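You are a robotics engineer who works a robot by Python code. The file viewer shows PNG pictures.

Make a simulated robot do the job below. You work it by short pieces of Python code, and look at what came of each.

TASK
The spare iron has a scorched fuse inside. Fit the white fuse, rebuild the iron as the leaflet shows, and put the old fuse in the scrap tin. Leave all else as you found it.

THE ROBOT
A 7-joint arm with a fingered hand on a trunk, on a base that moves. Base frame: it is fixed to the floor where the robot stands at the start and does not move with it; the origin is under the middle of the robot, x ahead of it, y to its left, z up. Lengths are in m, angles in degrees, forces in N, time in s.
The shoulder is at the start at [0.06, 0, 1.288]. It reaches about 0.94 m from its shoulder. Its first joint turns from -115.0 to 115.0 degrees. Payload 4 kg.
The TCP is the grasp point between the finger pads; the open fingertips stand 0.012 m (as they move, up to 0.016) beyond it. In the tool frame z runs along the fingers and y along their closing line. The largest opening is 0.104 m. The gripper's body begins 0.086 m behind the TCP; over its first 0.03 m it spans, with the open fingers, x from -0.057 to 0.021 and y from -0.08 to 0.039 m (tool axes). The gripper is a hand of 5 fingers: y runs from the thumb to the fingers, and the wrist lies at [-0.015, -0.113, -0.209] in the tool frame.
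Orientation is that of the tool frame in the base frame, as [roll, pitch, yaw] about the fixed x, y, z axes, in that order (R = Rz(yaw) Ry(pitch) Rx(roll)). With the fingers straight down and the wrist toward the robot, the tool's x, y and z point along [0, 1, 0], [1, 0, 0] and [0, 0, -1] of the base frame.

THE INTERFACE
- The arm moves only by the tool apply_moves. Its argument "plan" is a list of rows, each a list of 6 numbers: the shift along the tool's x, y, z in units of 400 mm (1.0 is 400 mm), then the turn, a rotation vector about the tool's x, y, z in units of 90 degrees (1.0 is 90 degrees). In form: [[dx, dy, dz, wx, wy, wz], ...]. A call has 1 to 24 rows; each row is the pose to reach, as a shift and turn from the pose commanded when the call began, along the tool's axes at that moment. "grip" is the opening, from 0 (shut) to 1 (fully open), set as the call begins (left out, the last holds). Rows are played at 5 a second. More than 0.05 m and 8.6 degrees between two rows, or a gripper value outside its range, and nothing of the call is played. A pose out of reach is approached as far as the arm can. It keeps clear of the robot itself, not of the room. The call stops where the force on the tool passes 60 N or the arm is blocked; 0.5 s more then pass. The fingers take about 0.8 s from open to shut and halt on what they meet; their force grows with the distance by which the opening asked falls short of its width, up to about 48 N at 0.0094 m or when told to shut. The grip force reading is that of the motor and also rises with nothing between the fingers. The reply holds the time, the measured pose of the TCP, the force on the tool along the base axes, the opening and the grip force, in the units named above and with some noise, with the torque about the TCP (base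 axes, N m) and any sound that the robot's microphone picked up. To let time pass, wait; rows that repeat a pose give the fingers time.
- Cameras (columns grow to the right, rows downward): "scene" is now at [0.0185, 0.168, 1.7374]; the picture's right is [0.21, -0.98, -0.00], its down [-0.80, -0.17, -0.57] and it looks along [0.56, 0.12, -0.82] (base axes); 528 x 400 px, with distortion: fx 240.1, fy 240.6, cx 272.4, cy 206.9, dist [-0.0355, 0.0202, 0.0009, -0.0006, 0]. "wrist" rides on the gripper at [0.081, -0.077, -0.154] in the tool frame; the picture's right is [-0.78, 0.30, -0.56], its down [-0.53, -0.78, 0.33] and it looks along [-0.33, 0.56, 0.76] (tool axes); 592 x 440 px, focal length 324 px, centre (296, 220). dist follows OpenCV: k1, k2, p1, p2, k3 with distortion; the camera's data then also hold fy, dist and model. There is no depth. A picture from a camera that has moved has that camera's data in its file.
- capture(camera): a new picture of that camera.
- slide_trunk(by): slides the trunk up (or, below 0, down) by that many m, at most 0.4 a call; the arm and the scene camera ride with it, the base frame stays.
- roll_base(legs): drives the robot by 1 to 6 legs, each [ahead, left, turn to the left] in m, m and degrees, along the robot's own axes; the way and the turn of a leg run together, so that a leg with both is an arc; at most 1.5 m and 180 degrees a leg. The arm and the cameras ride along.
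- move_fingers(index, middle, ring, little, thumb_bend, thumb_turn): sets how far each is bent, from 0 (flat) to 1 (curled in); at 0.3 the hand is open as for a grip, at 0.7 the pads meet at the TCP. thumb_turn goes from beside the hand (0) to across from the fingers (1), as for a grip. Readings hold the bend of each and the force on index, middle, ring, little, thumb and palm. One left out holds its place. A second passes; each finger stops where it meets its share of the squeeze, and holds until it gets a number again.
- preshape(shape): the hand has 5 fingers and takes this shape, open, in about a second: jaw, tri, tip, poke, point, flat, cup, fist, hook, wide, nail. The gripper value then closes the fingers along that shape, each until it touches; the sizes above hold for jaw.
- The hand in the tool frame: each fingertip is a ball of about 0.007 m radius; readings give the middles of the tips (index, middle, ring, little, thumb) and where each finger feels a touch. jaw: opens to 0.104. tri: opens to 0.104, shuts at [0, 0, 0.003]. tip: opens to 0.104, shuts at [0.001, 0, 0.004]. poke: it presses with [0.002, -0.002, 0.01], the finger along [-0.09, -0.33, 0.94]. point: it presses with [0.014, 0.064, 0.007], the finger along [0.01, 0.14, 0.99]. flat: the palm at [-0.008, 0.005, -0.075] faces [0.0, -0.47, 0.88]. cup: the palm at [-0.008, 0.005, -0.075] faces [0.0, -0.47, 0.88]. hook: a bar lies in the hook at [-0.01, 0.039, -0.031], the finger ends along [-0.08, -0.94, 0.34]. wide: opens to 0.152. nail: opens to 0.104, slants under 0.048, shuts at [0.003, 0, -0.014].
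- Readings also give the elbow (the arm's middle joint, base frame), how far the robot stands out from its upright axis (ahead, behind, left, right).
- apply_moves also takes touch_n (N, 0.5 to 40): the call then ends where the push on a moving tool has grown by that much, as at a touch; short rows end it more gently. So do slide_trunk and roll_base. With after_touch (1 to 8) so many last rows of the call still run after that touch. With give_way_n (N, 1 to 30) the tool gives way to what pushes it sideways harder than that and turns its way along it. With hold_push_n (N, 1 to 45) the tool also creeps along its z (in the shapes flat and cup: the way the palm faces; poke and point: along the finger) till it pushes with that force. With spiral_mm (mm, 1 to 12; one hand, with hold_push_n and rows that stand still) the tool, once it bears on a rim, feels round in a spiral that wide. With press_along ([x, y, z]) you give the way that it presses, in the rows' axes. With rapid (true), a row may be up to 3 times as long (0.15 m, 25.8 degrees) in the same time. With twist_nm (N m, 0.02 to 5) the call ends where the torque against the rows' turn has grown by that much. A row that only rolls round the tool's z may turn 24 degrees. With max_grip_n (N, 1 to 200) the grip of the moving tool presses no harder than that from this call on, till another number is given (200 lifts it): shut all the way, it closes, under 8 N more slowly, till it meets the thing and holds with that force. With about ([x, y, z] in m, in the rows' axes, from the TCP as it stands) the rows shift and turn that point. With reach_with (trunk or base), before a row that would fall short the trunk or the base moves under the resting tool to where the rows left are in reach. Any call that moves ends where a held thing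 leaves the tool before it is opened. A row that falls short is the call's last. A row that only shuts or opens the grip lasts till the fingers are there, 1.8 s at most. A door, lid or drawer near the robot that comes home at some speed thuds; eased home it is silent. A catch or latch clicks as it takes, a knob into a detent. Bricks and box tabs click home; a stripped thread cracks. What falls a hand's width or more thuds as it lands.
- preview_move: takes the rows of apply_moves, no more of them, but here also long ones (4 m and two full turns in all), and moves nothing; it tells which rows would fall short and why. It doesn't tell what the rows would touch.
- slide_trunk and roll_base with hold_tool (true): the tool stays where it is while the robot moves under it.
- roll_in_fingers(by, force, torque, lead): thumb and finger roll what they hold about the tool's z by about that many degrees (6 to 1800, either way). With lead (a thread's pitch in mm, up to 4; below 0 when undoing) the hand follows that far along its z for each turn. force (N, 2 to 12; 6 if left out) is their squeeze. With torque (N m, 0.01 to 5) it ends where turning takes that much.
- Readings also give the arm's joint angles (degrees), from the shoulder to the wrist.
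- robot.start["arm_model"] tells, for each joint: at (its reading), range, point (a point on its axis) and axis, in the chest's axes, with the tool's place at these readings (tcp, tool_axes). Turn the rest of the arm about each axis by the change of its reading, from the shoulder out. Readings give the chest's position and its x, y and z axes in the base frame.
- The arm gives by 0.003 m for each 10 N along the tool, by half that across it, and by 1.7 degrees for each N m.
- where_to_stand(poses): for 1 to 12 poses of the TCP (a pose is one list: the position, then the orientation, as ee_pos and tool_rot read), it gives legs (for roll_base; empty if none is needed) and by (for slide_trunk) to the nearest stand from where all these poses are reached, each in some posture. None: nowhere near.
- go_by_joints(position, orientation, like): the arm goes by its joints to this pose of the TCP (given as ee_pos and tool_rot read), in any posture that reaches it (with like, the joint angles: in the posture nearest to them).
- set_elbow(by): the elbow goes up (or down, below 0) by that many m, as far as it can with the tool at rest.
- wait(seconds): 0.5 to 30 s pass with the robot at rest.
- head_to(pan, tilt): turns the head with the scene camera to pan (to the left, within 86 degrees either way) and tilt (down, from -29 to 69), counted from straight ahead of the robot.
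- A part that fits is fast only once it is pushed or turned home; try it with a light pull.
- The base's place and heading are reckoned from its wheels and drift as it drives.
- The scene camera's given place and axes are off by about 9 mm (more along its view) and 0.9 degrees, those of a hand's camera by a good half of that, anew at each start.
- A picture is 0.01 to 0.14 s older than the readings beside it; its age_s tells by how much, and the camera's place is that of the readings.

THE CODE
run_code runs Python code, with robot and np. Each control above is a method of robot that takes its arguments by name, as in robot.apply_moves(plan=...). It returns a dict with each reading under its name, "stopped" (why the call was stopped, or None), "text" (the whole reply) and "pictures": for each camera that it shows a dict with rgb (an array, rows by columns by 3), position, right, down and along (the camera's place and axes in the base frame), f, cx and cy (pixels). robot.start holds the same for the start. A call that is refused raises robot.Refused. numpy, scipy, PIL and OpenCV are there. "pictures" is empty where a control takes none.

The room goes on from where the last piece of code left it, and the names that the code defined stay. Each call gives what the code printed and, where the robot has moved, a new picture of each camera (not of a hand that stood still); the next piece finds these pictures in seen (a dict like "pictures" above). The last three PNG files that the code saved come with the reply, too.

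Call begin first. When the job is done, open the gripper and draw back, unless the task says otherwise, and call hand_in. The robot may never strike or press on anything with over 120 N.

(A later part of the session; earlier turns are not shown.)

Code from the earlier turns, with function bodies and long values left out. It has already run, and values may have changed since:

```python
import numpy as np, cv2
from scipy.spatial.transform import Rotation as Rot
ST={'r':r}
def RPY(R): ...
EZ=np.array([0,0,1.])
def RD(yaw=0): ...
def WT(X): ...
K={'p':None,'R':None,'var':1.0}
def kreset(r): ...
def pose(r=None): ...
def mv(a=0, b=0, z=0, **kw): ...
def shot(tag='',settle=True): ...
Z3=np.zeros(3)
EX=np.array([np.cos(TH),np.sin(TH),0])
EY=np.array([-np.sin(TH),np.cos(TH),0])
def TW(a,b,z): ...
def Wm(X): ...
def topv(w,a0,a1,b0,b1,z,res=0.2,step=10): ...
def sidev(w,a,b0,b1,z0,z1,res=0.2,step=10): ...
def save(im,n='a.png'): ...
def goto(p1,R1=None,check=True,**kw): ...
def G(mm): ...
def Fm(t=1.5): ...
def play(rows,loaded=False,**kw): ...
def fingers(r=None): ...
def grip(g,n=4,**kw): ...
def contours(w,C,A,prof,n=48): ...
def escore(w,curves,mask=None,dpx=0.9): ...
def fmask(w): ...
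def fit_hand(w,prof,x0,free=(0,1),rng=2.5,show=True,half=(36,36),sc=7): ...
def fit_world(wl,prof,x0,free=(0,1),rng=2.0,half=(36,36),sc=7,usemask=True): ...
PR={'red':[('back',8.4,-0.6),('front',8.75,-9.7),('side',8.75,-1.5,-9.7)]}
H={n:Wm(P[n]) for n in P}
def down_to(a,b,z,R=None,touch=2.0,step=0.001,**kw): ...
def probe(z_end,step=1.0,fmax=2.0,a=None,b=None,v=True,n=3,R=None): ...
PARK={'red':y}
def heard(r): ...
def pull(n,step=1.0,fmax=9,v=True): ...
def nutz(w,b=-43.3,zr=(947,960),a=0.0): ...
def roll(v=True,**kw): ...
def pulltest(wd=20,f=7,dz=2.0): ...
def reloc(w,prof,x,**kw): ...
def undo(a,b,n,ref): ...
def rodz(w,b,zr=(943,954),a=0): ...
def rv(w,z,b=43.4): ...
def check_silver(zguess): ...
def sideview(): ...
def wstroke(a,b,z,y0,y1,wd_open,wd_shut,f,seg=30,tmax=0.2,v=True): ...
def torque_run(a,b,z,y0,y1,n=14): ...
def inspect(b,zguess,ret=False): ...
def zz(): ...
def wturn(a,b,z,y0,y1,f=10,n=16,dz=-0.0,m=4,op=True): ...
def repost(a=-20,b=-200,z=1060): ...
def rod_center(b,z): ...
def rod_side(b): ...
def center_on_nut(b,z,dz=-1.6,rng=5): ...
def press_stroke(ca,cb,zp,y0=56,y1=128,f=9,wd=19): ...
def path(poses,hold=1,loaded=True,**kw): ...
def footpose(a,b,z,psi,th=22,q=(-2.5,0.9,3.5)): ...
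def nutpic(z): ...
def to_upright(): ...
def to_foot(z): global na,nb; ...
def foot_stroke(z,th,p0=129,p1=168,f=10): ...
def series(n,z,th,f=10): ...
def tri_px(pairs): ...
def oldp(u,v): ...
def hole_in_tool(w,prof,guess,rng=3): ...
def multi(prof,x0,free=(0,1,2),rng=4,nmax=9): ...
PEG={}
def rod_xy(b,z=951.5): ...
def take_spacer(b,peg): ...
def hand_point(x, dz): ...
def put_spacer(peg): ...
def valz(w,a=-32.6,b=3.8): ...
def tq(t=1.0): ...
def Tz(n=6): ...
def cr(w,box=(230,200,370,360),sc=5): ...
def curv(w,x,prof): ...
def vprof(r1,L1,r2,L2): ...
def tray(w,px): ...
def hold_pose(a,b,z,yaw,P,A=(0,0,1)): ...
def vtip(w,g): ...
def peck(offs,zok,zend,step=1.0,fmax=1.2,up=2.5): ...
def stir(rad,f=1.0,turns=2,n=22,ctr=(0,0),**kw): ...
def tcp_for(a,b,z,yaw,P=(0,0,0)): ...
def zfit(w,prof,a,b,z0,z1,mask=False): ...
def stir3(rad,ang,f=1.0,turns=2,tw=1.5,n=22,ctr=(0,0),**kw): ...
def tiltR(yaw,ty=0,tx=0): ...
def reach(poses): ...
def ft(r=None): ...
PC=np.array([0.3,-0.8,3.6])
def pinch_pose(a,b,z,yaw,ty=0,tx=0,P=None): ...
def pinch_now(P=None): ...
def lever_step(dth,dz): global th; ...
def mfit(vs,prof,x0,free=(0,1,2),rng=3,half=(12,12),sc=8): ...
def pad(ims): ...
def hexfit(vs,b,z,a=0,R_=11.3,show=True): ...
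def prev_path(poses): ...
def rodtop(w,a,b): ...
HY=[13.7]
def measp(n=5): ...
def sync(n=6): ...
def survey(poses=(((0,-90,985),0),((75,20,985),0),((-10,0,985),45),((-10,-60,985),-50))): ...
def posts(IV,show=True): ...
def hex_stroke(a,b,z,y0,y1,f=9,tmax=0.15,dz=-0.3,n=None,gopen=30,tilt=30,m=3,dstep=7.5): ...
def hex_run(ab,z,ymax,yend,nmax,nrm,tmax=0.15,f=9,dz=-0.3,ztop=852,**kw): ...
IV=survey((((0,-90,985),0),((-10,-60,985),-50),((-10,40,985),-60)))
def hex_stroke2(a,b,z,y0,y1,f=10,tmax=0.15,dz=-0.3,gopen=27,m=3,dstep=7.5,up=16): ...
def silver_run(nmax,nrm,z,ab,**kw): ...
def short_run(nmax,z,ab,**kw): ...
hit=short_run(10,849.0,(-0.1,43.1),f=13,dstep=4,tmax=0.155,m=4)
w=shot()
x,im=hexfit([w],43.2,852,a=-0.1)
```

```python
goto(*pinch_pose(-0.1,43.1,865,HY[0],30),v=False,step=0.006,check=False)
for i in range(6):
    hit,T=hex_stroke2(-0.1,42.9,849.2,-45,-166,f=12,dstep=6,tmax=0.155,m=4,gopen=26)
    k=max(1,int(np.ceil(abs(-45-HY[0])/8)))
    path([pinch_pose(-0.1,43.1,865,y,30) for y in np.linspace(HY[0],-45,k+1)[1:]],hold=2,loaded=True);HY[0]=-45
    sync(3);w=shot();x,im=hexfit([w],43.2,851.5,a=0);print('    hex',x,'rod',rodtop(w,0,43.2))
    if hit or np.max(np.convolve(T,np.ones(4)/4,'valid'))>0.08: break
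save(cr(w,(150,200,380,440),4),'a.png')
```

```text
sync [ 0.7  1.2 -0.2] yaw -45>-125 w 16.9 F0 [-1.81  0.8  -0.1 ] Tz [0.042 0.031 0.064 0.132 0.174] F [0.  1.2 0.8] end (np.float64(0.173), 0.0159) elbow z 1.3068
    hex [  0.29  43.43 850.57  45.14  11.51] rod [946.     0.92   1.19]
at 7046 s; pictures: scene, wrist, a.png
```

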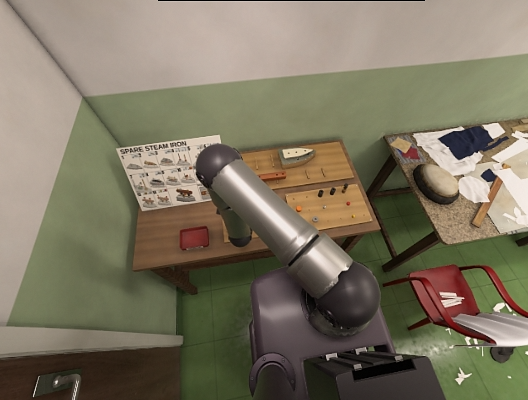

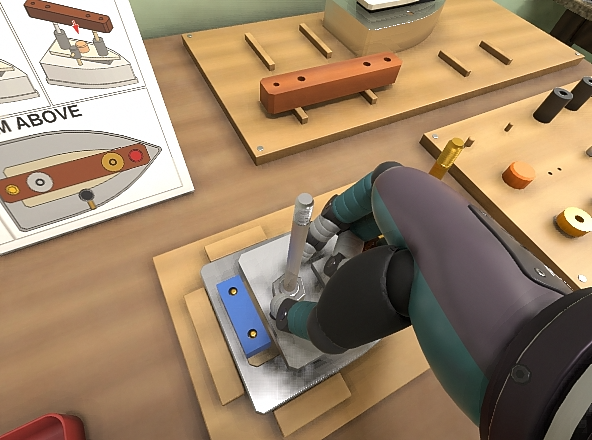

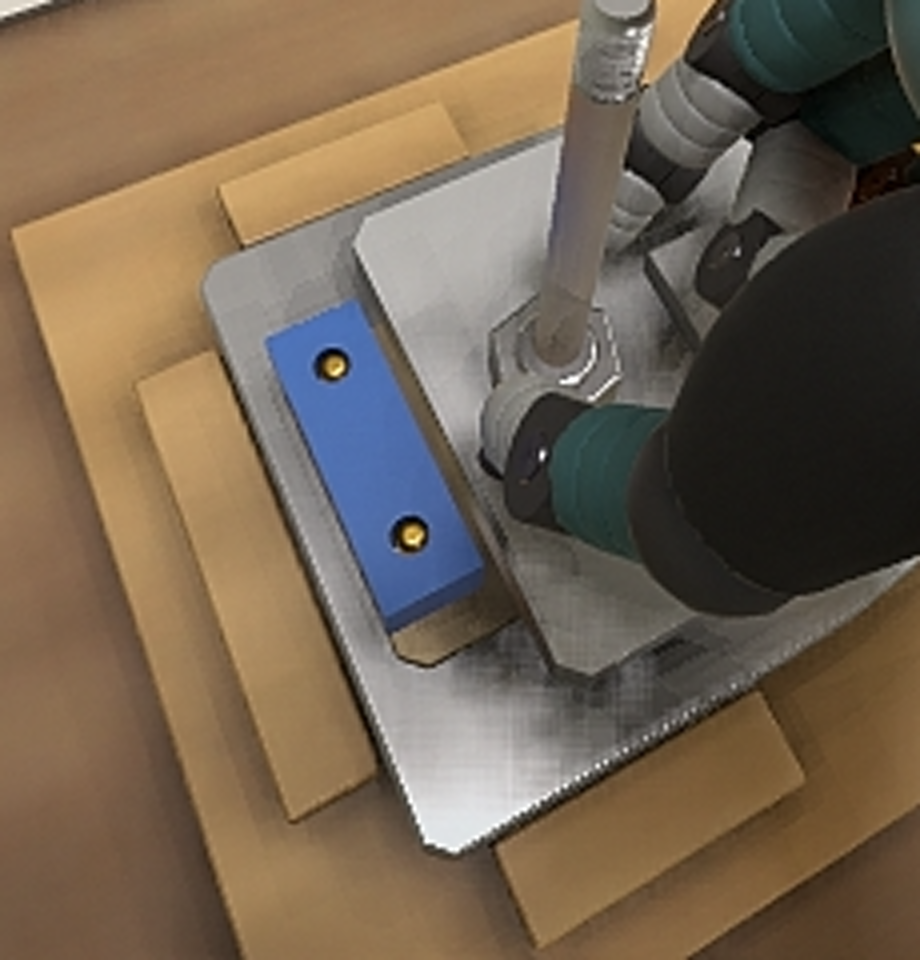

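```python
hit,T=hex_stroke2(0.1,43.0,849.0,-134,-166,f=13,dstep=3,tmax=0.165,m=4,gopen=26);print(T.round(2))
k=12;path([pinch_pose(0,43.1,865,y,30) for y in np.linspace(HY[0],-60,k+1)[1:]],hold=2,loaded=True);HY[0]=-60;sync(3)
goto(*pinch_pose(0,43.1,985,-60,30),v=False,step=0.008)
goto(TW(-20,0,1030),RD(-20),v=False)
repost()
IV=survey()
xs,xb=posts(IV)
for nm,x0 in (('blk hole+',(15,74,848.5)),('blk hole-',(-16,74,848.5))):
    y,im=mfit(IV,[('full',3.0,0)],x0);print(nm,y)
save(topv(IV[3],-60,60,-100,100,848,0.17),'b.png')
```

```text
sync [-1.4 -0.7  0.7] yaw -134>-166 w 17.3 F0 [ 0.57 -0.34 -0.06] Tz [ 0.018 -0.038  0.005  0.046] F [-0.9  0.1  0.2] end None elbow z 1.212
[ 0.07 -0.01 -0.   -0.04 -0.04 -0.03 -0.    0.03 -0.02  0.01  0.08]
Traceback (most recent call last):
  File "code187", line 2, in <module>
    k=12;path([pinch_pose(0,43.1,865,y,30) for y in np.linspace(HY[0],-60,k+1)[1:]],hold=2,loaded=True);HY[0]=-60;sync(3)
         ~~~~^^^^^^^^^^^^^^^^^^^^^^^^^^^^^^^^^^^^^^^^^^^^^^^^^^^^^^^^^^^^^^^^^^^^^^^^^^^^^^^^^^^^^^^^^^
  File "code95", line 5, in path
    return play(rows+[rows[-1]]*hold,loaded,**kw)
  File "code30", line 4, in play
    r=_play(rows,loaded,**kw)
  File "code23", line 47, in play
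    r=robot.apply_moves(plan=[[float(x) for x in np.r_[np.array(d)/0.4,np.array(w)/90]] for d,w in rows],**kw)
Refused: row 1 steps farther than a row can; nothing moved
at 7069 s; pictures: scene, wrist
```

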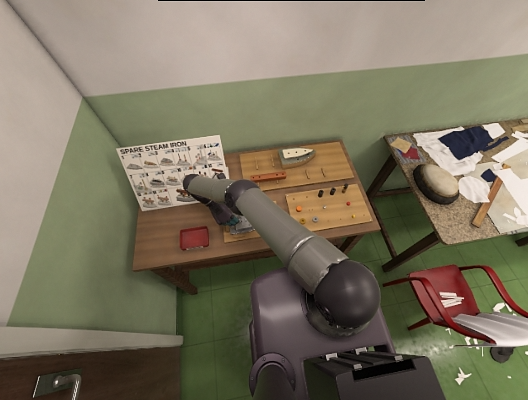

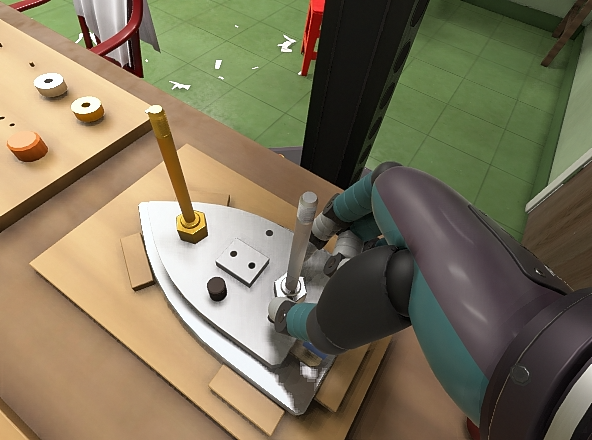

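```python
def swing(a,b,z,y1):
    k=max(1,int(np.ceil(abs(y1-HY[0])/7.5)))
    path([pinch_pose(a,b,z,y,30) for y in np.linspace(HY[0],y1,k+1)[1:]],hold=2,loaded=True);HY[0]=y1
sync(3);swing(0,43.1,865,-60);sync(3)
goto(*pinch_pose(0,43.1,985,-60,30),v=False,step=0.008)
goto(TW(-20,0,1030),RD(-20),v=False)
repost()
IV=survey()
xs,xb=posts(IV)
for nm,x0 in (('blk hole+',(15,74,848.5)),('blk hole-',(-16,74,848.5))):
    y,im=mfit(IV,[('full',3.0,0)],x0);print(nm,y)
ws=sideview()
save(np.vstack([sidev(ws,0,-75,100,820,870,0.13),sidev(ws,0,-75,100,925,960,0.13)]),'b.png')
```

```text
None [50.1, 53.7, 45.5, 126.1, 34.1, -30.7, -67.1] [0.3809, -0.0392, 1.5517] [ -19.4 -199.9 1058.4]
hexS [ -0.7   43.41 852.55  15.1   11.42] hexB [  0.05 -42.48 851.59  17.08  11.53]
valve hole [-32.92   3.43 836.37]; boss h1 [ -0.04  11.84 844.03]; boss h2 [  0.2   -4.14 844.38]; fuse [ 27.14   4.25 853.27]; rodS [ -0.31  43.94 946.87]; rodB [  0.02 -42.63 947.96]; blk hole+ [ 13.72  77.07 850.4 ]
blk hole- [-16.19  76.6  850.63]
at 7111 s; pictures: scene, wrist, a.png, b.png
```

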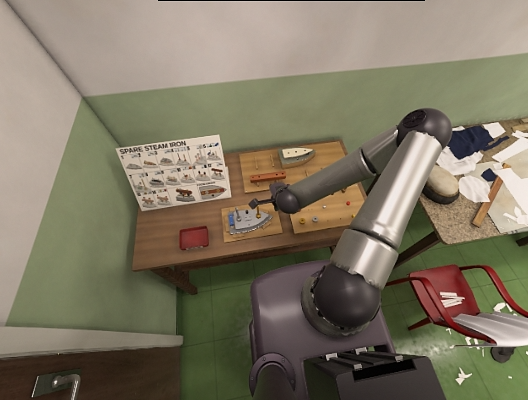

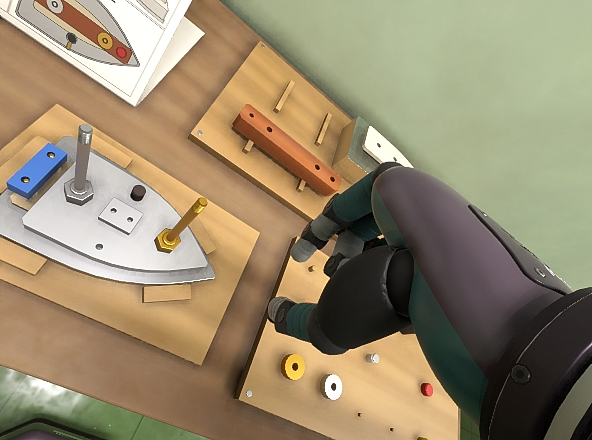

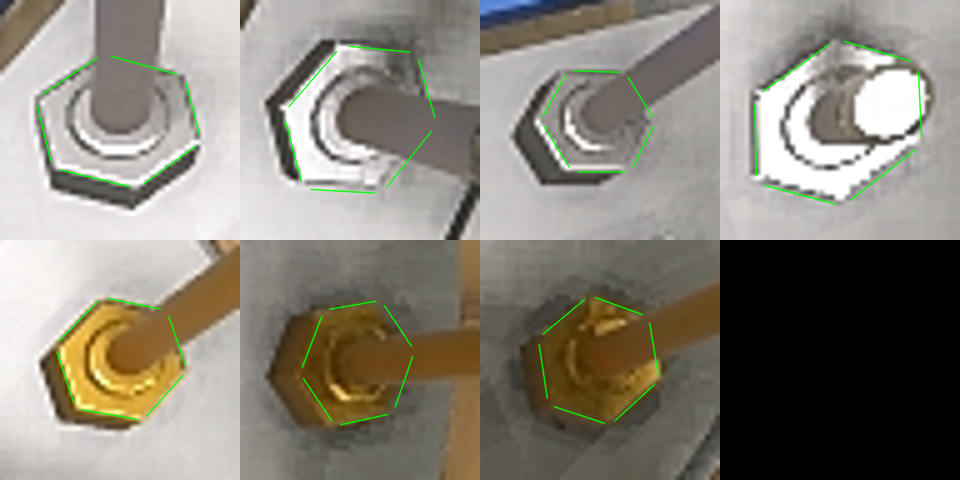

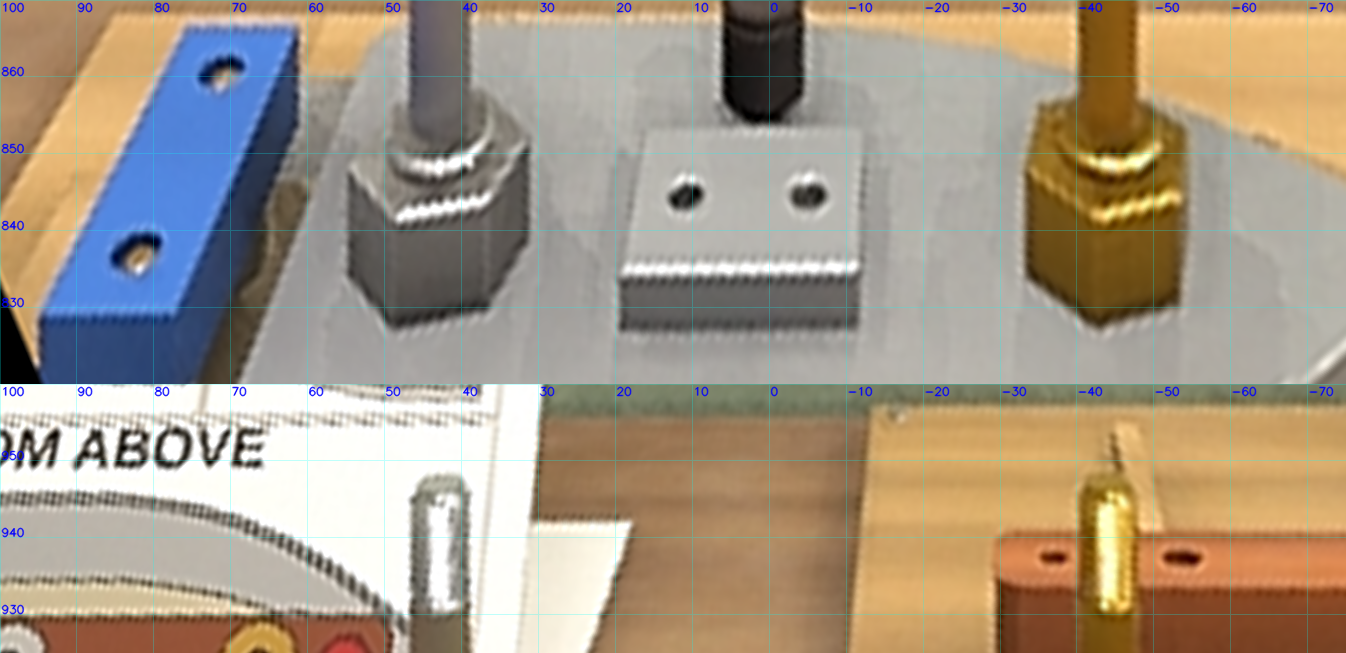

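```python
goto(TW(-20,0,1020),RD(-20),v=False)
goto(*pinch_pose(-0.3,43.6,985,-45,30),v=False);HY[0]=-45;sync(4)
goto(*pinch_pose(-0.3,43.6,865,-45,30),step=0.005,touch_n=3,check=False,v=False);sync(4)
nS=15.1
for i in range(5):
    # window A: -40..-84, window B: -128..-168 ; start on (or a little past) a flat
    eA=(nS+42+30)%60-30; eB=(nS+130+30)%60-30   # normal minus start yaw
    y0,y1=(-42,-84) if abs(eA-8)<=abs(eB-8) else (-130,-168)
    hit,T=hex_stroke2(-0.2,43.4,849.2,y0,y1,f=13,dstep=3,tmax=0.16,m=4,gopen=26)
    swing(-0.2,43.4,865,-45);sync(3);w=shot();x,im=hexfit([w],43.4,851.5,a=0);print('    hex',x,'turned',round((nS-x[3])%60,1));nS=x[3]
    if hit: break
```

```text
sync [-1.3  0.4 -0.5] yaw -42>-66 w 17.5 F0 [-1.07  0.54 -0.13] Tz [0.014 0.13  0.204] F [-1.3  1.3 -0.4] end (np.float64(0.187), 0.0174) elbow z 1.2028
    hex [  0.03  44.04 851.28  17.12  11.19] turned 58.0
at 7147 s; pictures: scene, wrist
```

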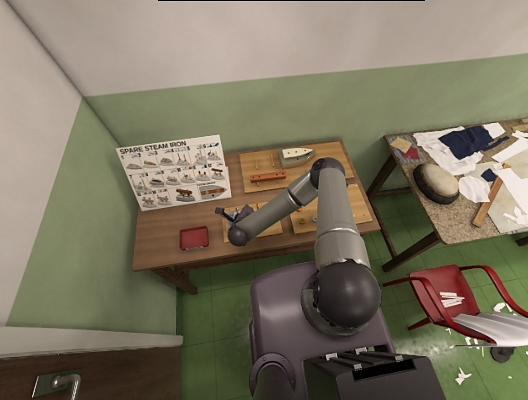

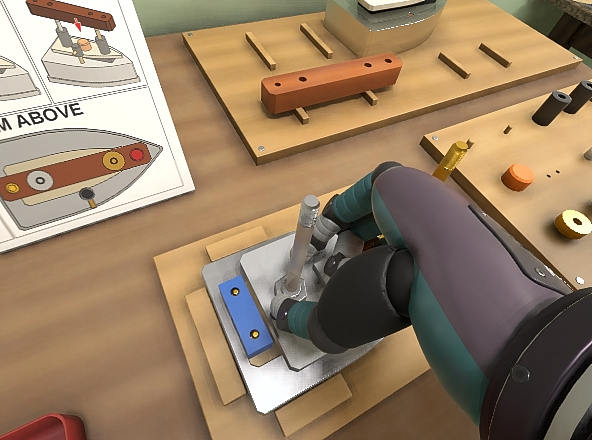

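```python
goto(*pinch_pose(-0.2,43.4,985,-45,30),v=False,step=0.008)
goto(TW(-20,0,1030),RD(-20),v=False)
r=robot.go_by_joints(position=[float(x) for x in TW(-20,0,1030)],orientation=[float(x) for x in RPY(RD(-20))],like=[-14,51,20,116,69,-43,-32]);kreset(r);print(r['stopped'],r['elbow'])
grip(G(2),n=6,max_grip_n=10);ft()
PN=np.array([0.3,0,12.5])
ps=[pinch_pose(-1,76.5,990,-80,10,P=PN),pinch_pose(-1,76.5,990,-155,12,P=PN),pinch_pose(-1,76.5,850,-155,12,P=PN)]
print(prev_path(ps))
goto(*ps[0],v=False);goto(*ps[1],v=False);sync(4)
r=goto(*pinch_pose(-1,76.5,858,-155,12,P=PN),step=0.005,touch_n=3,check=False);print(sync(4))
w=shot();save(cr(w,(180,170,380,400),4),'a.png')
```

```text
None [0.5291, 0.211, 1.5675]
   [0.69, 1.0, 1.0, 1.0, 0.7, 1.0] [[3.2, 3.9, 4.0], [-8.0, -1.3, -57.4], [-24.2, -5.0, -64.6], [-37.1, -4.0, -69.4], [-0.1, -4.9, 3.1]] tip [0.1, 0.1, 0.0, 0.1, 0.0, 0.0]
every row is in reach
stop None | cmd [ -2.3  79.  870.2] meas [ -2.4  78.8 870.3] [-154.98    5.04  -10.81] | F [ 0.2 -0.4  0.1] T [0.02, 0.03, 0.01] | w 0.0 g 9.8 [0.0, 0.0, 0.0, 0.0, 0.1, 0.0] 
[-0.1 -0.2  0.2]
at 7174 s; pictures: scene, wrist, a.png
```

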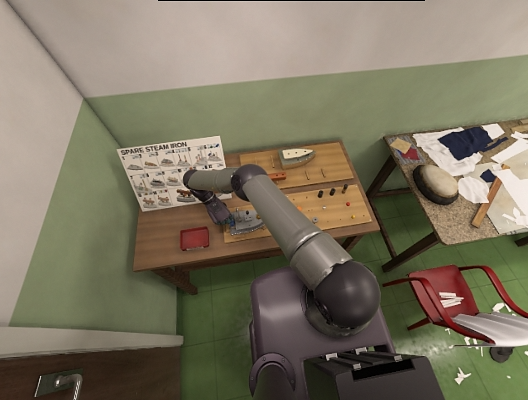

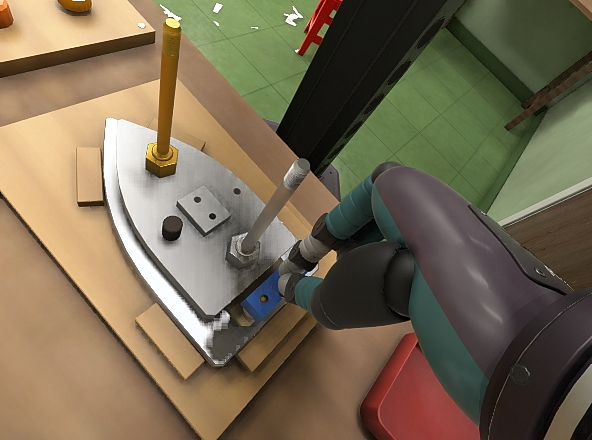

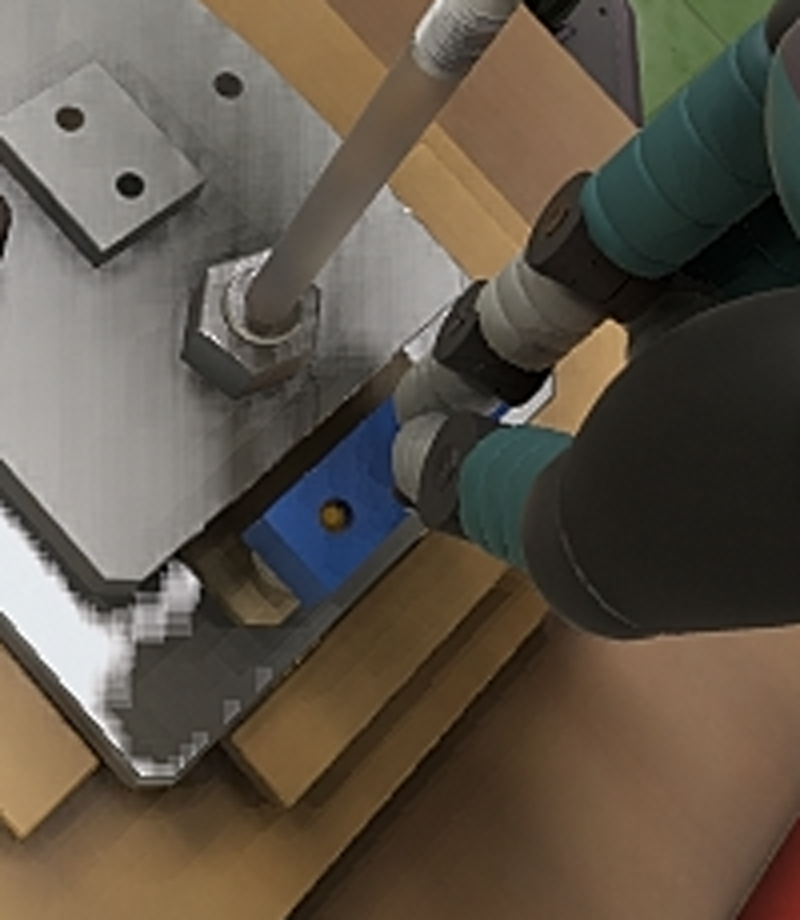

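```python
def press(fmax=12,step=0.7,dmax=18,stop_on_sound=True,lat=6):
    log=[];snd=[]
    for i in range(int(dmax/step)):
        p0,R0=pose();d=-R0.T@EZ*step/1000
        r=play([(d,Z3)]*3,loaded=True);h=heard(r);F=Fm(0.5);h+=heard(ST['r']);snd+=h
        log.append('%.1f:(%.1f,%.1f,%.1f)%s'%(K['p'][2]*1000,*F,h if h else ''))
        if F[2]>fmax or np.hypot(F[0],F[1])>lat or (h and stop_on_sound): break
    print('  press',' '.join(log[-16:]));return F,snd
F,snd=press(12)
print(pinch_now(PN));fingers()
w=shot();save(cr(w,(180,170,380,400),4),'a.png')
```

```text
press 869.7:(-0.5,0.3,-0.1) 869.0:(0.1,-0.1,0.0) 868.3:(0.2,-0.4,0.0) 867.6:(0.1,-0.1,0.2) 866.9:(0.1,0.1,-0.0) 866.2:(0.2,-0.3,0.1) 865.5:(-0.1,-0.2,-0.1) 864.8:(0.2,0.3,0.3) 864.1:(-0.1,0.5,0.2) 863.4:(-0.4,0.2,0.1) 862.7:(-0.0,0.1,-0.3) 862.0:(-0.2,0.1,-0.1) 861.3:(0.5,0.9,3.0) 860.6:(0.1,-0.7,5.4)['heard: snap']
[ -1.2  76.2 848.4]
  tips [[3.0, 4.5, 4.7], [-8.0, -1.3, -57.4], [-0.9, -3.7, 3.5]] w 0.0 g 10.1 [0.0, 0.1, 0.1, 0.1, 0.0, 0.0] []
at 7192 s; pictures: scene, wrist, a.png
```

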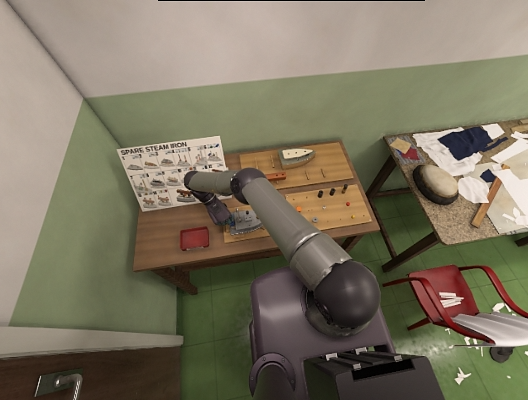

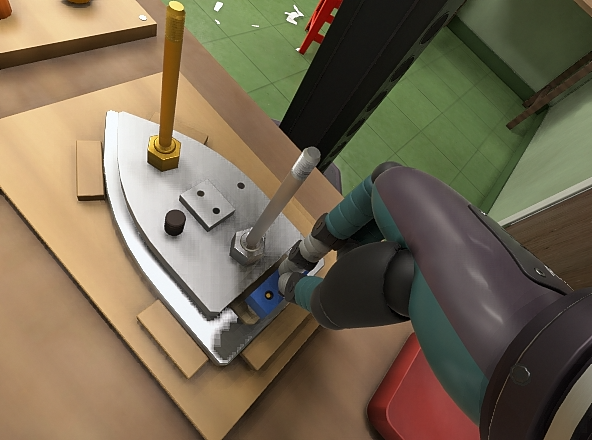

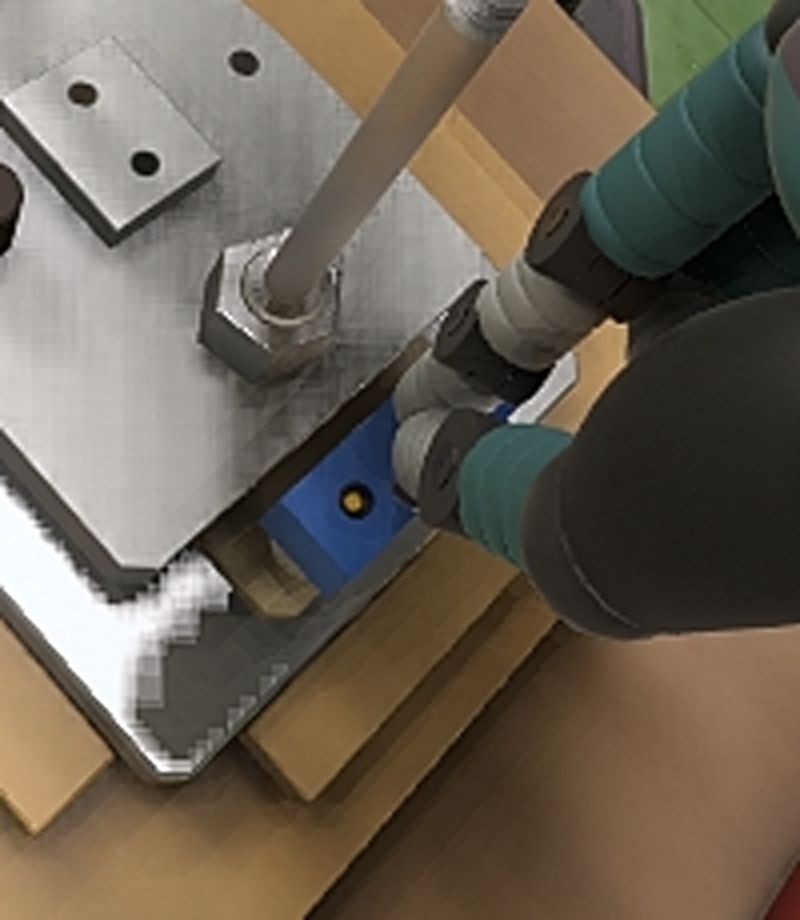

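```python
F,snd=press(8,dmax=3)
mv(z=10,v=False,step=0.004,loaded=True);sync(3)
goto(*pinch_pose(-1,76.5,990,-155,12,P=PN),v=False,step=0.008)
goto(*pinch_pose(-1,60,1000,-80,10,P=PN),v=False)
goto(TW(-20,0,1030),RD(-10),v=False);repost()
grip(G(24),n=5)
IV=survey((((0,-90,985),0),((60,0,985),0),((10,0,985),60)))
PR['fuse']=[('full',5.7,0),('side',6.2,-1,-14),('front',6.2,-15)]
yf,im=mfit(IV,PR['fuse'],(27,4.2,853),half=(16,16),sc=8);print(yf)
for nm,x0 in (('blk hole+',(15,75,850)),('blk hole-',(-16,75,850))):
    y,_=mfit(IV,[('full',3.0,0)],x0);print(nm,y)
goto(*pinch_pose(yf[0],yf[1],985,90,14),v=False);sync(4)
r=goto(*pinch_pose(yf[0],yf[1],868,90,14),step=0.005,touch_n=3,check=False);print(sync(5))
w=shot();y,im2=fit_world(w,PR['fuse'],yf,rng=2.5,half=(24,16),sc=8);print(y,pinch_now())
save(np.hstack([im,im2]),'a.png')
```

```text
press 859.9:(0.4,-0.8,5.5) 859.2:(-0.5,0.3,6.9) 858.5:(-1.3,0.3,9.5)
None [50.1, 53.8, 45.5, 126.0, 34.1, -30.6, -67.2] [0.3801, -0.0401, 1.5502] [ -19.8 -200.2 1059.4]
[ 27.76   3.99 850.89]
blk hole+ [ 14.57  76.88 849.39]
blk hole- [-15.81  76.43 848.49]
stop None | cmd [ 28.5   4.8 871.6] meas [ 27.6   5.  871.8] [ 89.78 -14.01   0.19] | F [ 0.2 -0.   0.3] T [0.02, 0.01, -0.02] | w 0.0256 g 0.0 [0.0, 0.0, 0.0, 0.0, 0.0, 0.0] 
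[-0.8  0.   0.3]
[ 26.38   4.81 850.89] [ 26.5   4.1 868.4]
at 7238 s; pictures: scene, wrist, a.png
```

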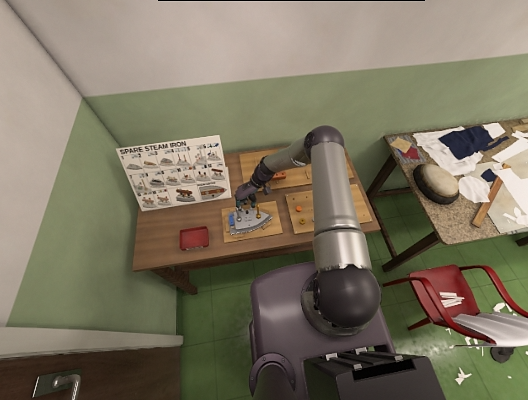

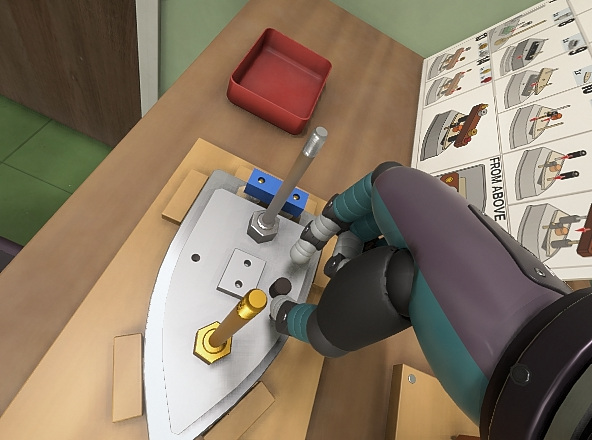

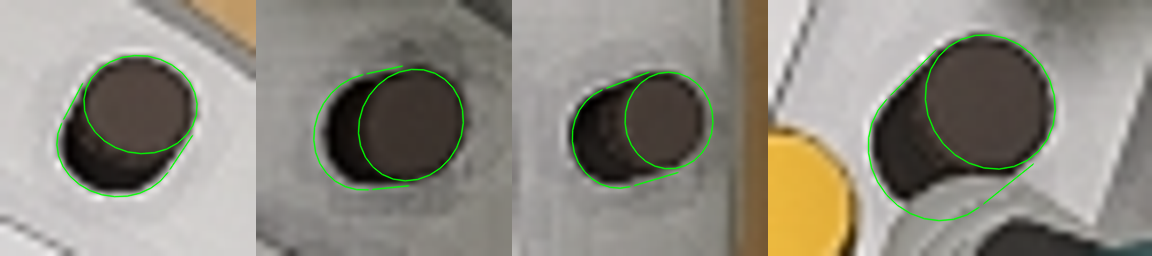

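```python
goto(*pinch_pose(26.3,4.5,853,90,14),step=0.004,v=False);sync(5)
goto(*pinch_pose(26.3,4.5,851,90,14),step=0.004,v=False,loaded=True)
z0=Wm(K['p'])[2];why,log=probe(z0-6,0.8,1.0);print(pinch_now())
if why=='force': mv(z=1.3,v=False,loaded=True)
w=shot();y,im2=fit_world(w,PR['fuse'],(26.3,4.5,851.6),rng=1.5,half=(24,20),sc=10);print(y,pinch_now())
grip(G(0),n=8,max_grip_n=11);fingers();print(Fm(1))
FZ0=pinch_now()
F,h=pull(9,0.8,9)
w=shot();fingers();save(np.hstack([im2,cr(w,(265,255,313,295),10)]),'a.png')
```

```text
force 853.6:(0.1,-0.2,0.2) 852.8:(0.2,0.1,-0.0) 852.0:(0.3,0.1,0.1) 851.2:(0.1,-0.1,0.3) 850.1:(0.1,-0.2,0.0) 849.2:(-0.1,-0.3,0.4) 848.4:(-0.1,-0.4,3.5)
[ 26.4   4.2 845.2]
[ 26.48   4.85 851.6 ] [ 26.4   4.2 846.5]
  tips [[0.8, 8.3, 3.6], [-8.4, -2.0, -59.3], [0.4, -12.2, 2.5]] w 0.0068 g 11.0 [10.7, 0.0, 0.0, 0.0, 8.8, 0.0] ['touch: [[-0.0002, 0.0039, 0.0034], -, -, -, [0.0007, -0.0083, 0.0022]]']
[-0.32  2.01  0.14]
  pull 850.7:(-0.4,1.8,-0.1)w6.8 851.5:(0.3,1.4,-1.9)w6.7 852.3:(0.6,0.9,-4.4)w6.0 853.1:(0.2,0.8,-4.8)w6.0 853.9:(0.6,0.3,-6.1)w6.0 854.7:(0.7,0.6,-5.9)w5.4 855.5:(0.8,1.3,-5.5)w5.5 856.3:(0.8,1.1,-5.8)w5.5 857.1:(0.2,0.8,-0.1)w5.9['heard: pop']
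  tips [[1.7, 8.7, 4.0], [-8.4, -2.0, -59.3], [2.0, -12.2, 3.4]] w 0.0059 g 11.2 [10.3, 0.1, 0.0, 0.1, 9.1, 0.0] ['touch: [[0.0009, 0.0041, 0.0042], -, -, -, [0.0011, -0.0066, 0.0026]]']
at 7271 s; pictures: scene, wrist, a.png
```

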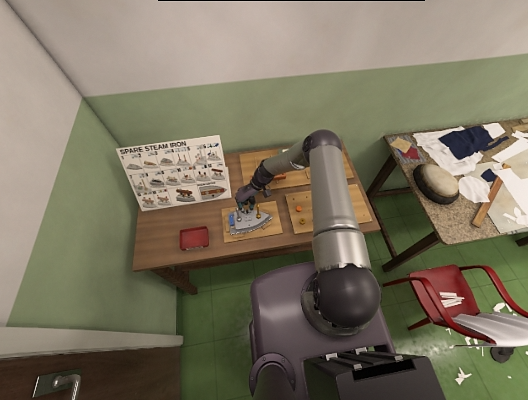

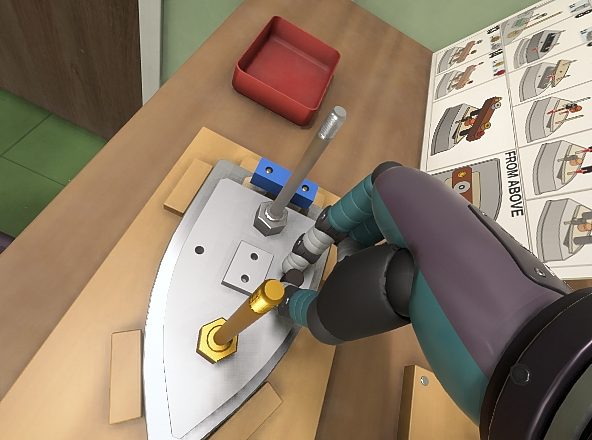

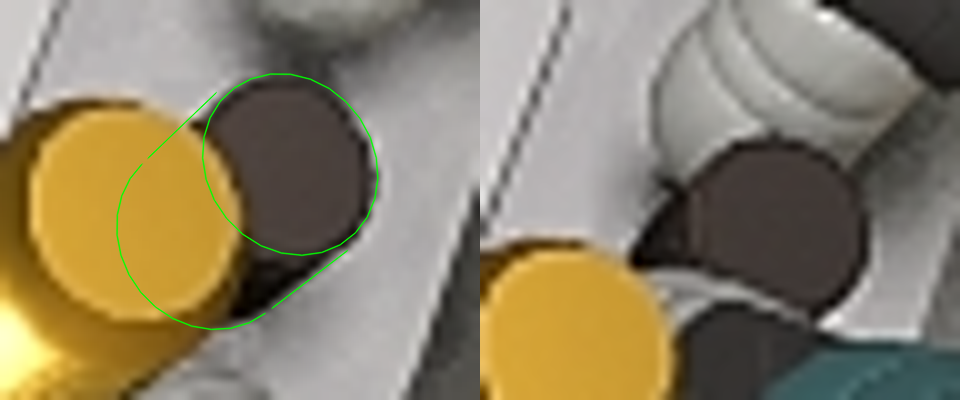

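```python
F,h=pull(5,3,3)
grip(G(0),n=3,max_grip_n=8)
mv(z=15,v=False,step=0.005);sync(4);w1=shot()
goto(*pinch_pose(26.3,4.5,990,90,14),v=False,step=0.008);sync(3);w2=shot()
y,im=fit_world([w1],[('full',2.7,0)],(26.5,4.5,836),rng=3,half=(24,20),sc=10);print('socket',y)
goto(*pinch_pose(20,-100,1000,20,14),v=False);goto(*pinch_pose(-55,-520,900,0,14),v=False);sync(4);w=shot()
def hand_multi(w,prof,c,d,tys,txs,**kw):
    best=None
    for ty in tys:
        for tx in txs:
            A=Rot.from_rotvec([tx,ty,0],degrees=True).apply([0,0,-1]);x0=np.r_[np.array(c)+A*d,ty,tx]
            x,im=fit_hand(w,prof,x0,free=(0,1,3,4),**kw);s=escore(w,curv(w,x,prof),fmask(w))
            if best is None or s>best[0]: best=(s,x,im)
    return best[1],best[2]
x,im2=hand_multi(w,PR['fuse'],(1.5,-1.5,3.6),4.5,(-24,-14,-4),(-6,6),half=(24,20),sc=10,rng=2);print(x);fingers()
save(np.hstack([im,im2,cr(w,(265,255,313,295),10)]),'a.png')
```

```text
pull 860.1:(-0.1,0.2,0.3)w5.9 863.1:(-0.1,0.1,-0.3)w6.0 866.1:(0.2,0.1,-0.3)w6.0 869.1:(-0.1,0.0,0.1)w8.1 872.1:(0.2,-0.1,-0.2)w7.6
socket [ 26.4    3.76 836.  ]
[  0.92  -2.08  -0.86 -23.72 -23.53]
  tips [[2.1, 8.2, 5.2], [-8.4, -2.0, -59.3], [0.6, -11.4, 2.7]] w 0.0054 g 8.0 [7.3, 0.0, 0.0, 0.0, 7.1, 0.0] ['touch: [[0.0009, 0.0039, 0.0042], -, -, -, [0.0003, -0.006, 0.0026]]']
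at 7298 s; pictures: scene, wrist, a.png
```

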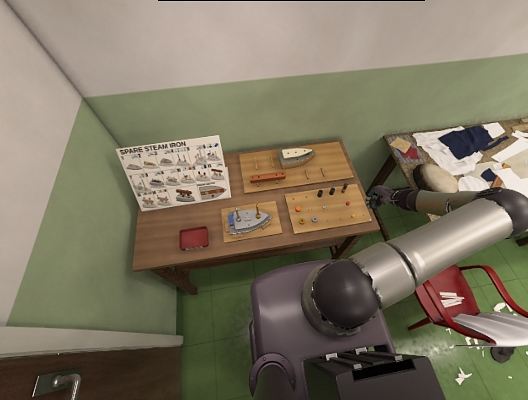

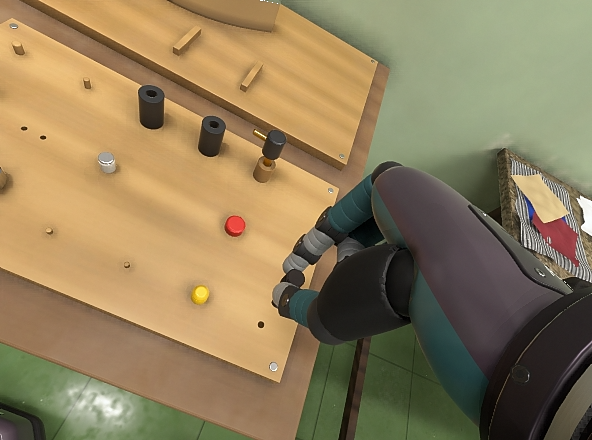

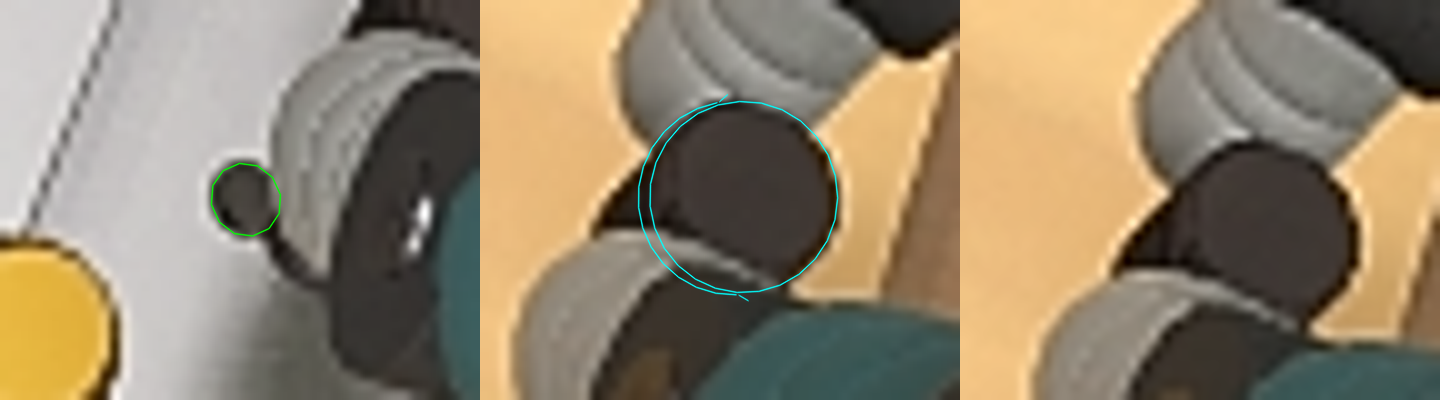

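```python
PR['fuseH']=[('full',5.9,0),('side',6.2,-1,-14),('front',6.2,-15.5)]
for ty in (-20,-14,-8):
    x,im=fit_hand(w,PR['fuseH'],(1.5,-2,-0.9,ty,0),free=(0,1),half=(24,20),sc=10,rng=2);print(x,escore(w,curv(w,x,PR['fuseH']),fmask(w)))
x,im=fit_hand(w,PR['fuseH'],(1.5,-2,-0.9,-14,0),free=(0,1,3),half=(24,20),sc=10,rng=1);print(x)
XF=x.copy();XF[3]=np.clip(XF[3],-20,-8)
AF=Rot.from_rotvec([XF[4],XF[3],0],degrees=True).apply([0,0,1]);PF=hand_point(XF,22.5);print(PF)
yh,im2=fit_world(w,[('full',2.65,0)],H['h5'],rng=3,half=(24,20),sc=10);print(yh)
goto(*hold_pose(yh[0],yh[1],819,0,PF,AF),v=False,step=0.008);sync(5)
goto(*hold_pose(yh[0],yh[1],818,0,PF,AF),v=False,loaded=True)
w=shot();z0=Wm(K['p'])[2]
why,log=probe(z0-14,1.0,1.0);print('tip',pinch_now(PF))
w2=shot()
save(np.hstack([im,cr(w,(255,255,313,305),8),cr(w2,(255,255,313,305),8)]),'a.png')
```

```text
[  1.13  -1.62  -0.9  -20.     0.  ] 101.22196929505014
[  0.36  -1.73  -0.9  -14.     0.  ] 99.70051939394523
[-0.03 -1.71 -0.9  -8.    0.  ] 82.04241494137628
[  0.79  -1.68  -0.9  -17.75   0.  ]
[-6.0694 -1.68   20.5289]
[ -64.67 -528.22  812.6 ]
  force 838.4:(-0.2,-0.1,-0.1) 837.3:(-0.0,0.0,-0.2) 836.3:(0.0,0.4,0.2) 835.5:(0.5,0.2,0.7) 834.4:(0.3,0.2,0.6) 833.6:(0.9,-0.2,0.1) 832.6:(1.6,0.3,0.4) 831.5:(2.0,-0.1,-0.1) 830.3:(1.2,-0.0,0.7) 829.3:(0.8,-0.2,0.3) 828.0:(0.7,0.1,0.3) 827.1:(0.4,0.3,0.8) 826.1:(0.1,0.3,3.5)
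tip [ -64.7 -528.8  804.7]
at 7324 s; pictures: scene, wrist, a.png
```

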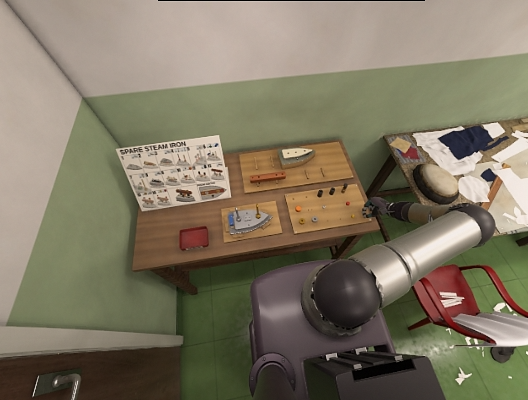

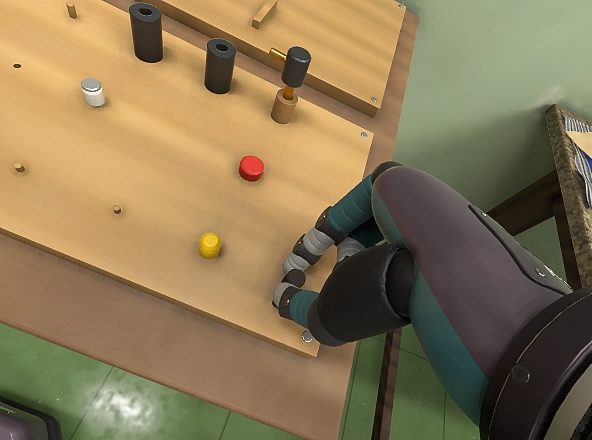

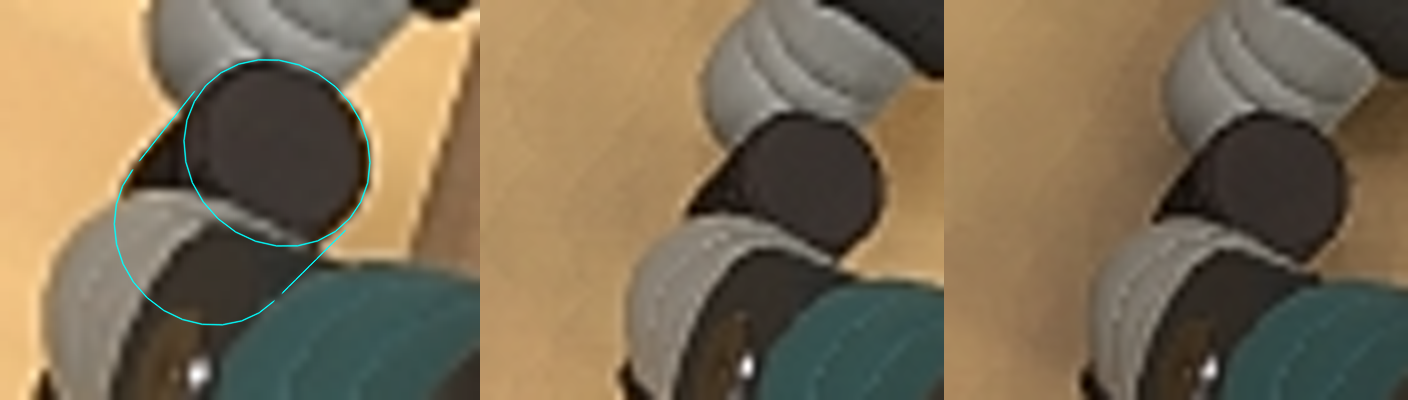

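```python
mv(z=0.8,v=False,loaded=True);grip(G(24),n=8);mv(z=30,step=0.005,v=False)
goto(TW(-64,-528,875),RD(0),v=False);sync(4);w=shot()
y,im=fit_world(w,PR['fuseH'],(-64.5,-528.5,828.2),rng=2.5,half=(24,20),sc=10);print('old',y);PARK['old']=y
goto(TW(-40,-400,900),RD(0),v=False);goto(TW(5.8,-353.5,880),RD(0),v=False);sync(4);wa=shot()
goto(*pinch_pose(5.8,-353.5,845,0,6),v=False,step=0.008);sync(5);wb=shot()
PR['fuseW']=[('full',6.0,0),('side',6.4,-1,-14),('front',6.3,-15.5)]
y,im2=fit_world([wa,wb],PR['fuseW'],PEG['fuse'],rng=2.5,half=(24,20),sc=10);print('white',y,pinch_now())
save(np.hstack([im,im2]),'a.png')
```

```text
old [ -64.29 -529.56  828.2 ]
white [   6.35 -353.19  828.24] [   6.9 -355.   844.6]
at 7343 s; pictures: scene, wrist, a.png
```

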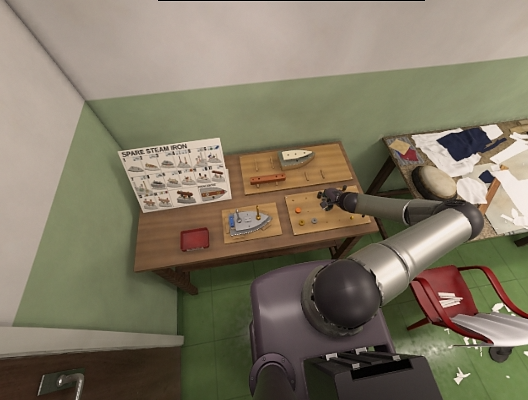

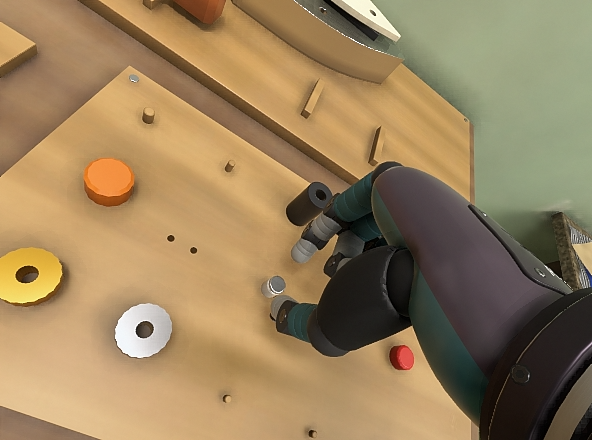

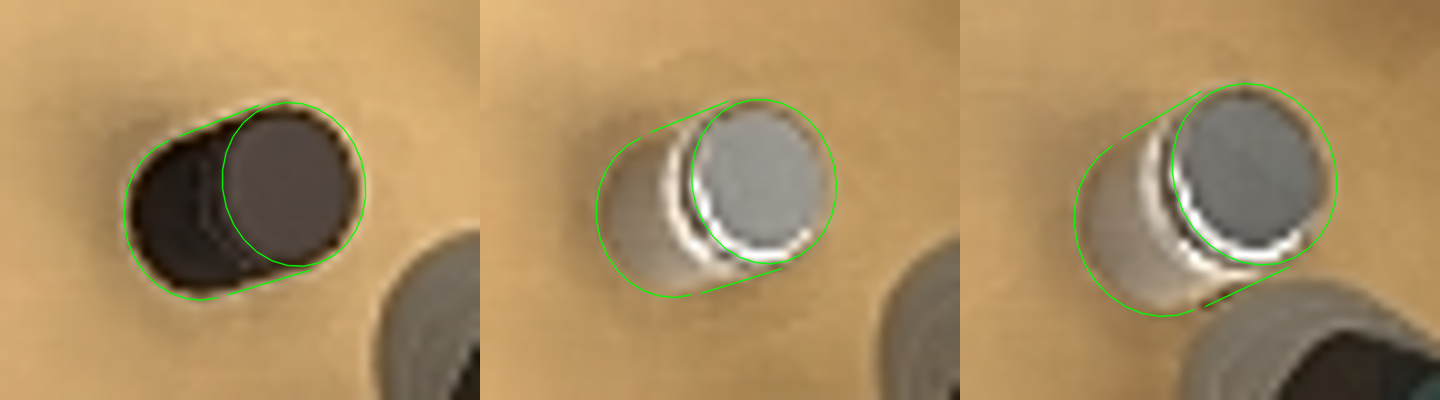

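```python
P2=np.array([0.6,-1.5,3.6])
goto(*pinch_pose(6.3,-353.2,828,0,6,P=P2),step=0.004,v=False);sync(6)
goto(*pinch_pose(6.3,-353.2,827,0,6,P=P2),v=False,loaded=True)
z0=Wm(K['p'])[2];why,log=probe(z0-6,0.8,1.0);print(pinch_now(P2))
if why=='force': mv(z=1.6,v=False,loaded=True)
w=shot();y,im=fit_world(w,PR['fuseW'],(6.3,-353.2,828.2),rng=1.5,half=(24,20),sc=10);print(y,pinch_now(P2))
grip(G(0),n=9,max_grip_n=9);fingers();print(Fm(1));sync(4)
PFw=K['R'].T@(TW(y[0],y[1],828.2)-K['p'])*1000;print('top in tool by pick',PFw.round(1))
F,h=pull(10,1.5,5)
mv(z=25,v=False,step=0.005);sync(3);w=shot();fingers()
x,im2=fit_hand(w,PR['fuseW'],(PFw[0],PFw[1],PFw[2],-6,0),free=(0,1,3),half=(24,20),sc=10,rng=1.5);print(x)
save(np.hstack([im,im2,cr(w,(262,258,310,298),10)]),'a.png')
```

```text
force 829.7:(-0.2,-0.0,-0.2) 828.8:(-0.0,-0.1,0.2) 827.9:(0.1,0.3,0.3) 827.0:(-0.3,0.0,-0.1) 826.1:(0.1,0.1,-0.2) 825.4:(0.0,-0.0,3.1)
[   7.4 -352.8  822. ]
[   6.43 -354.31  828.2 ] [   7.4 -352.8  823.6]
  tips [[0.8, 8.4, 4.5], [-8.4, -2.7, -55.2], [1.3, -14.0, 2.9]] w 0.0076 g 3.9 [3.5, 0.1, 0.0, 0.0, 4.6, 0.0] ['touch: [[0.0003, 0.0053, 0.003], -, -, -, [-0.0007, -0.007, 0.0039]]']
[-1.14 -0.09 -0.04]
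top in tool by pick [-0.2 -2.8 -1.9]
  pull 827.9:(-0.7,-0.1,0.1)w7.5 829.4:(-0.2,-0.3,-0.3)w7.5 830.9:(-0.1,-0.3,0.0)w8.0 832.4:(-0.0,-0.0,-0.2)w8.0 833.9:(0.1,-0.1,0.2)w8.0 835.4:(-0.1,0.0,0.1)w8.2 836.9:(-0.4,-0.2,0.0)w8.6 838.4:(-0.1,0.1,-0.1)w8.6 839.9:(-0.2,0.2,0.1)w7.4 841.4:(-0.2,-0.1,-0.0)w8.1
  tips [[1.3, 10.3, 3.8], [-8.4, -2.7, -55.2], [1.3, -13.3, 3.2]] w 0.0081 g 4.2 [3.8, 0.0, 0.0, 0.1, 3.8, 0.1] ['touch: [[-0.0011, 0.0049, 0.0042], -, -, -, [-0.0005, -0.0066, 0.003]]']
[-0.78 -0.49 -1.86 -8.63  0.  ]
at 7382 s; pictures: scene, wrist, a.png
```

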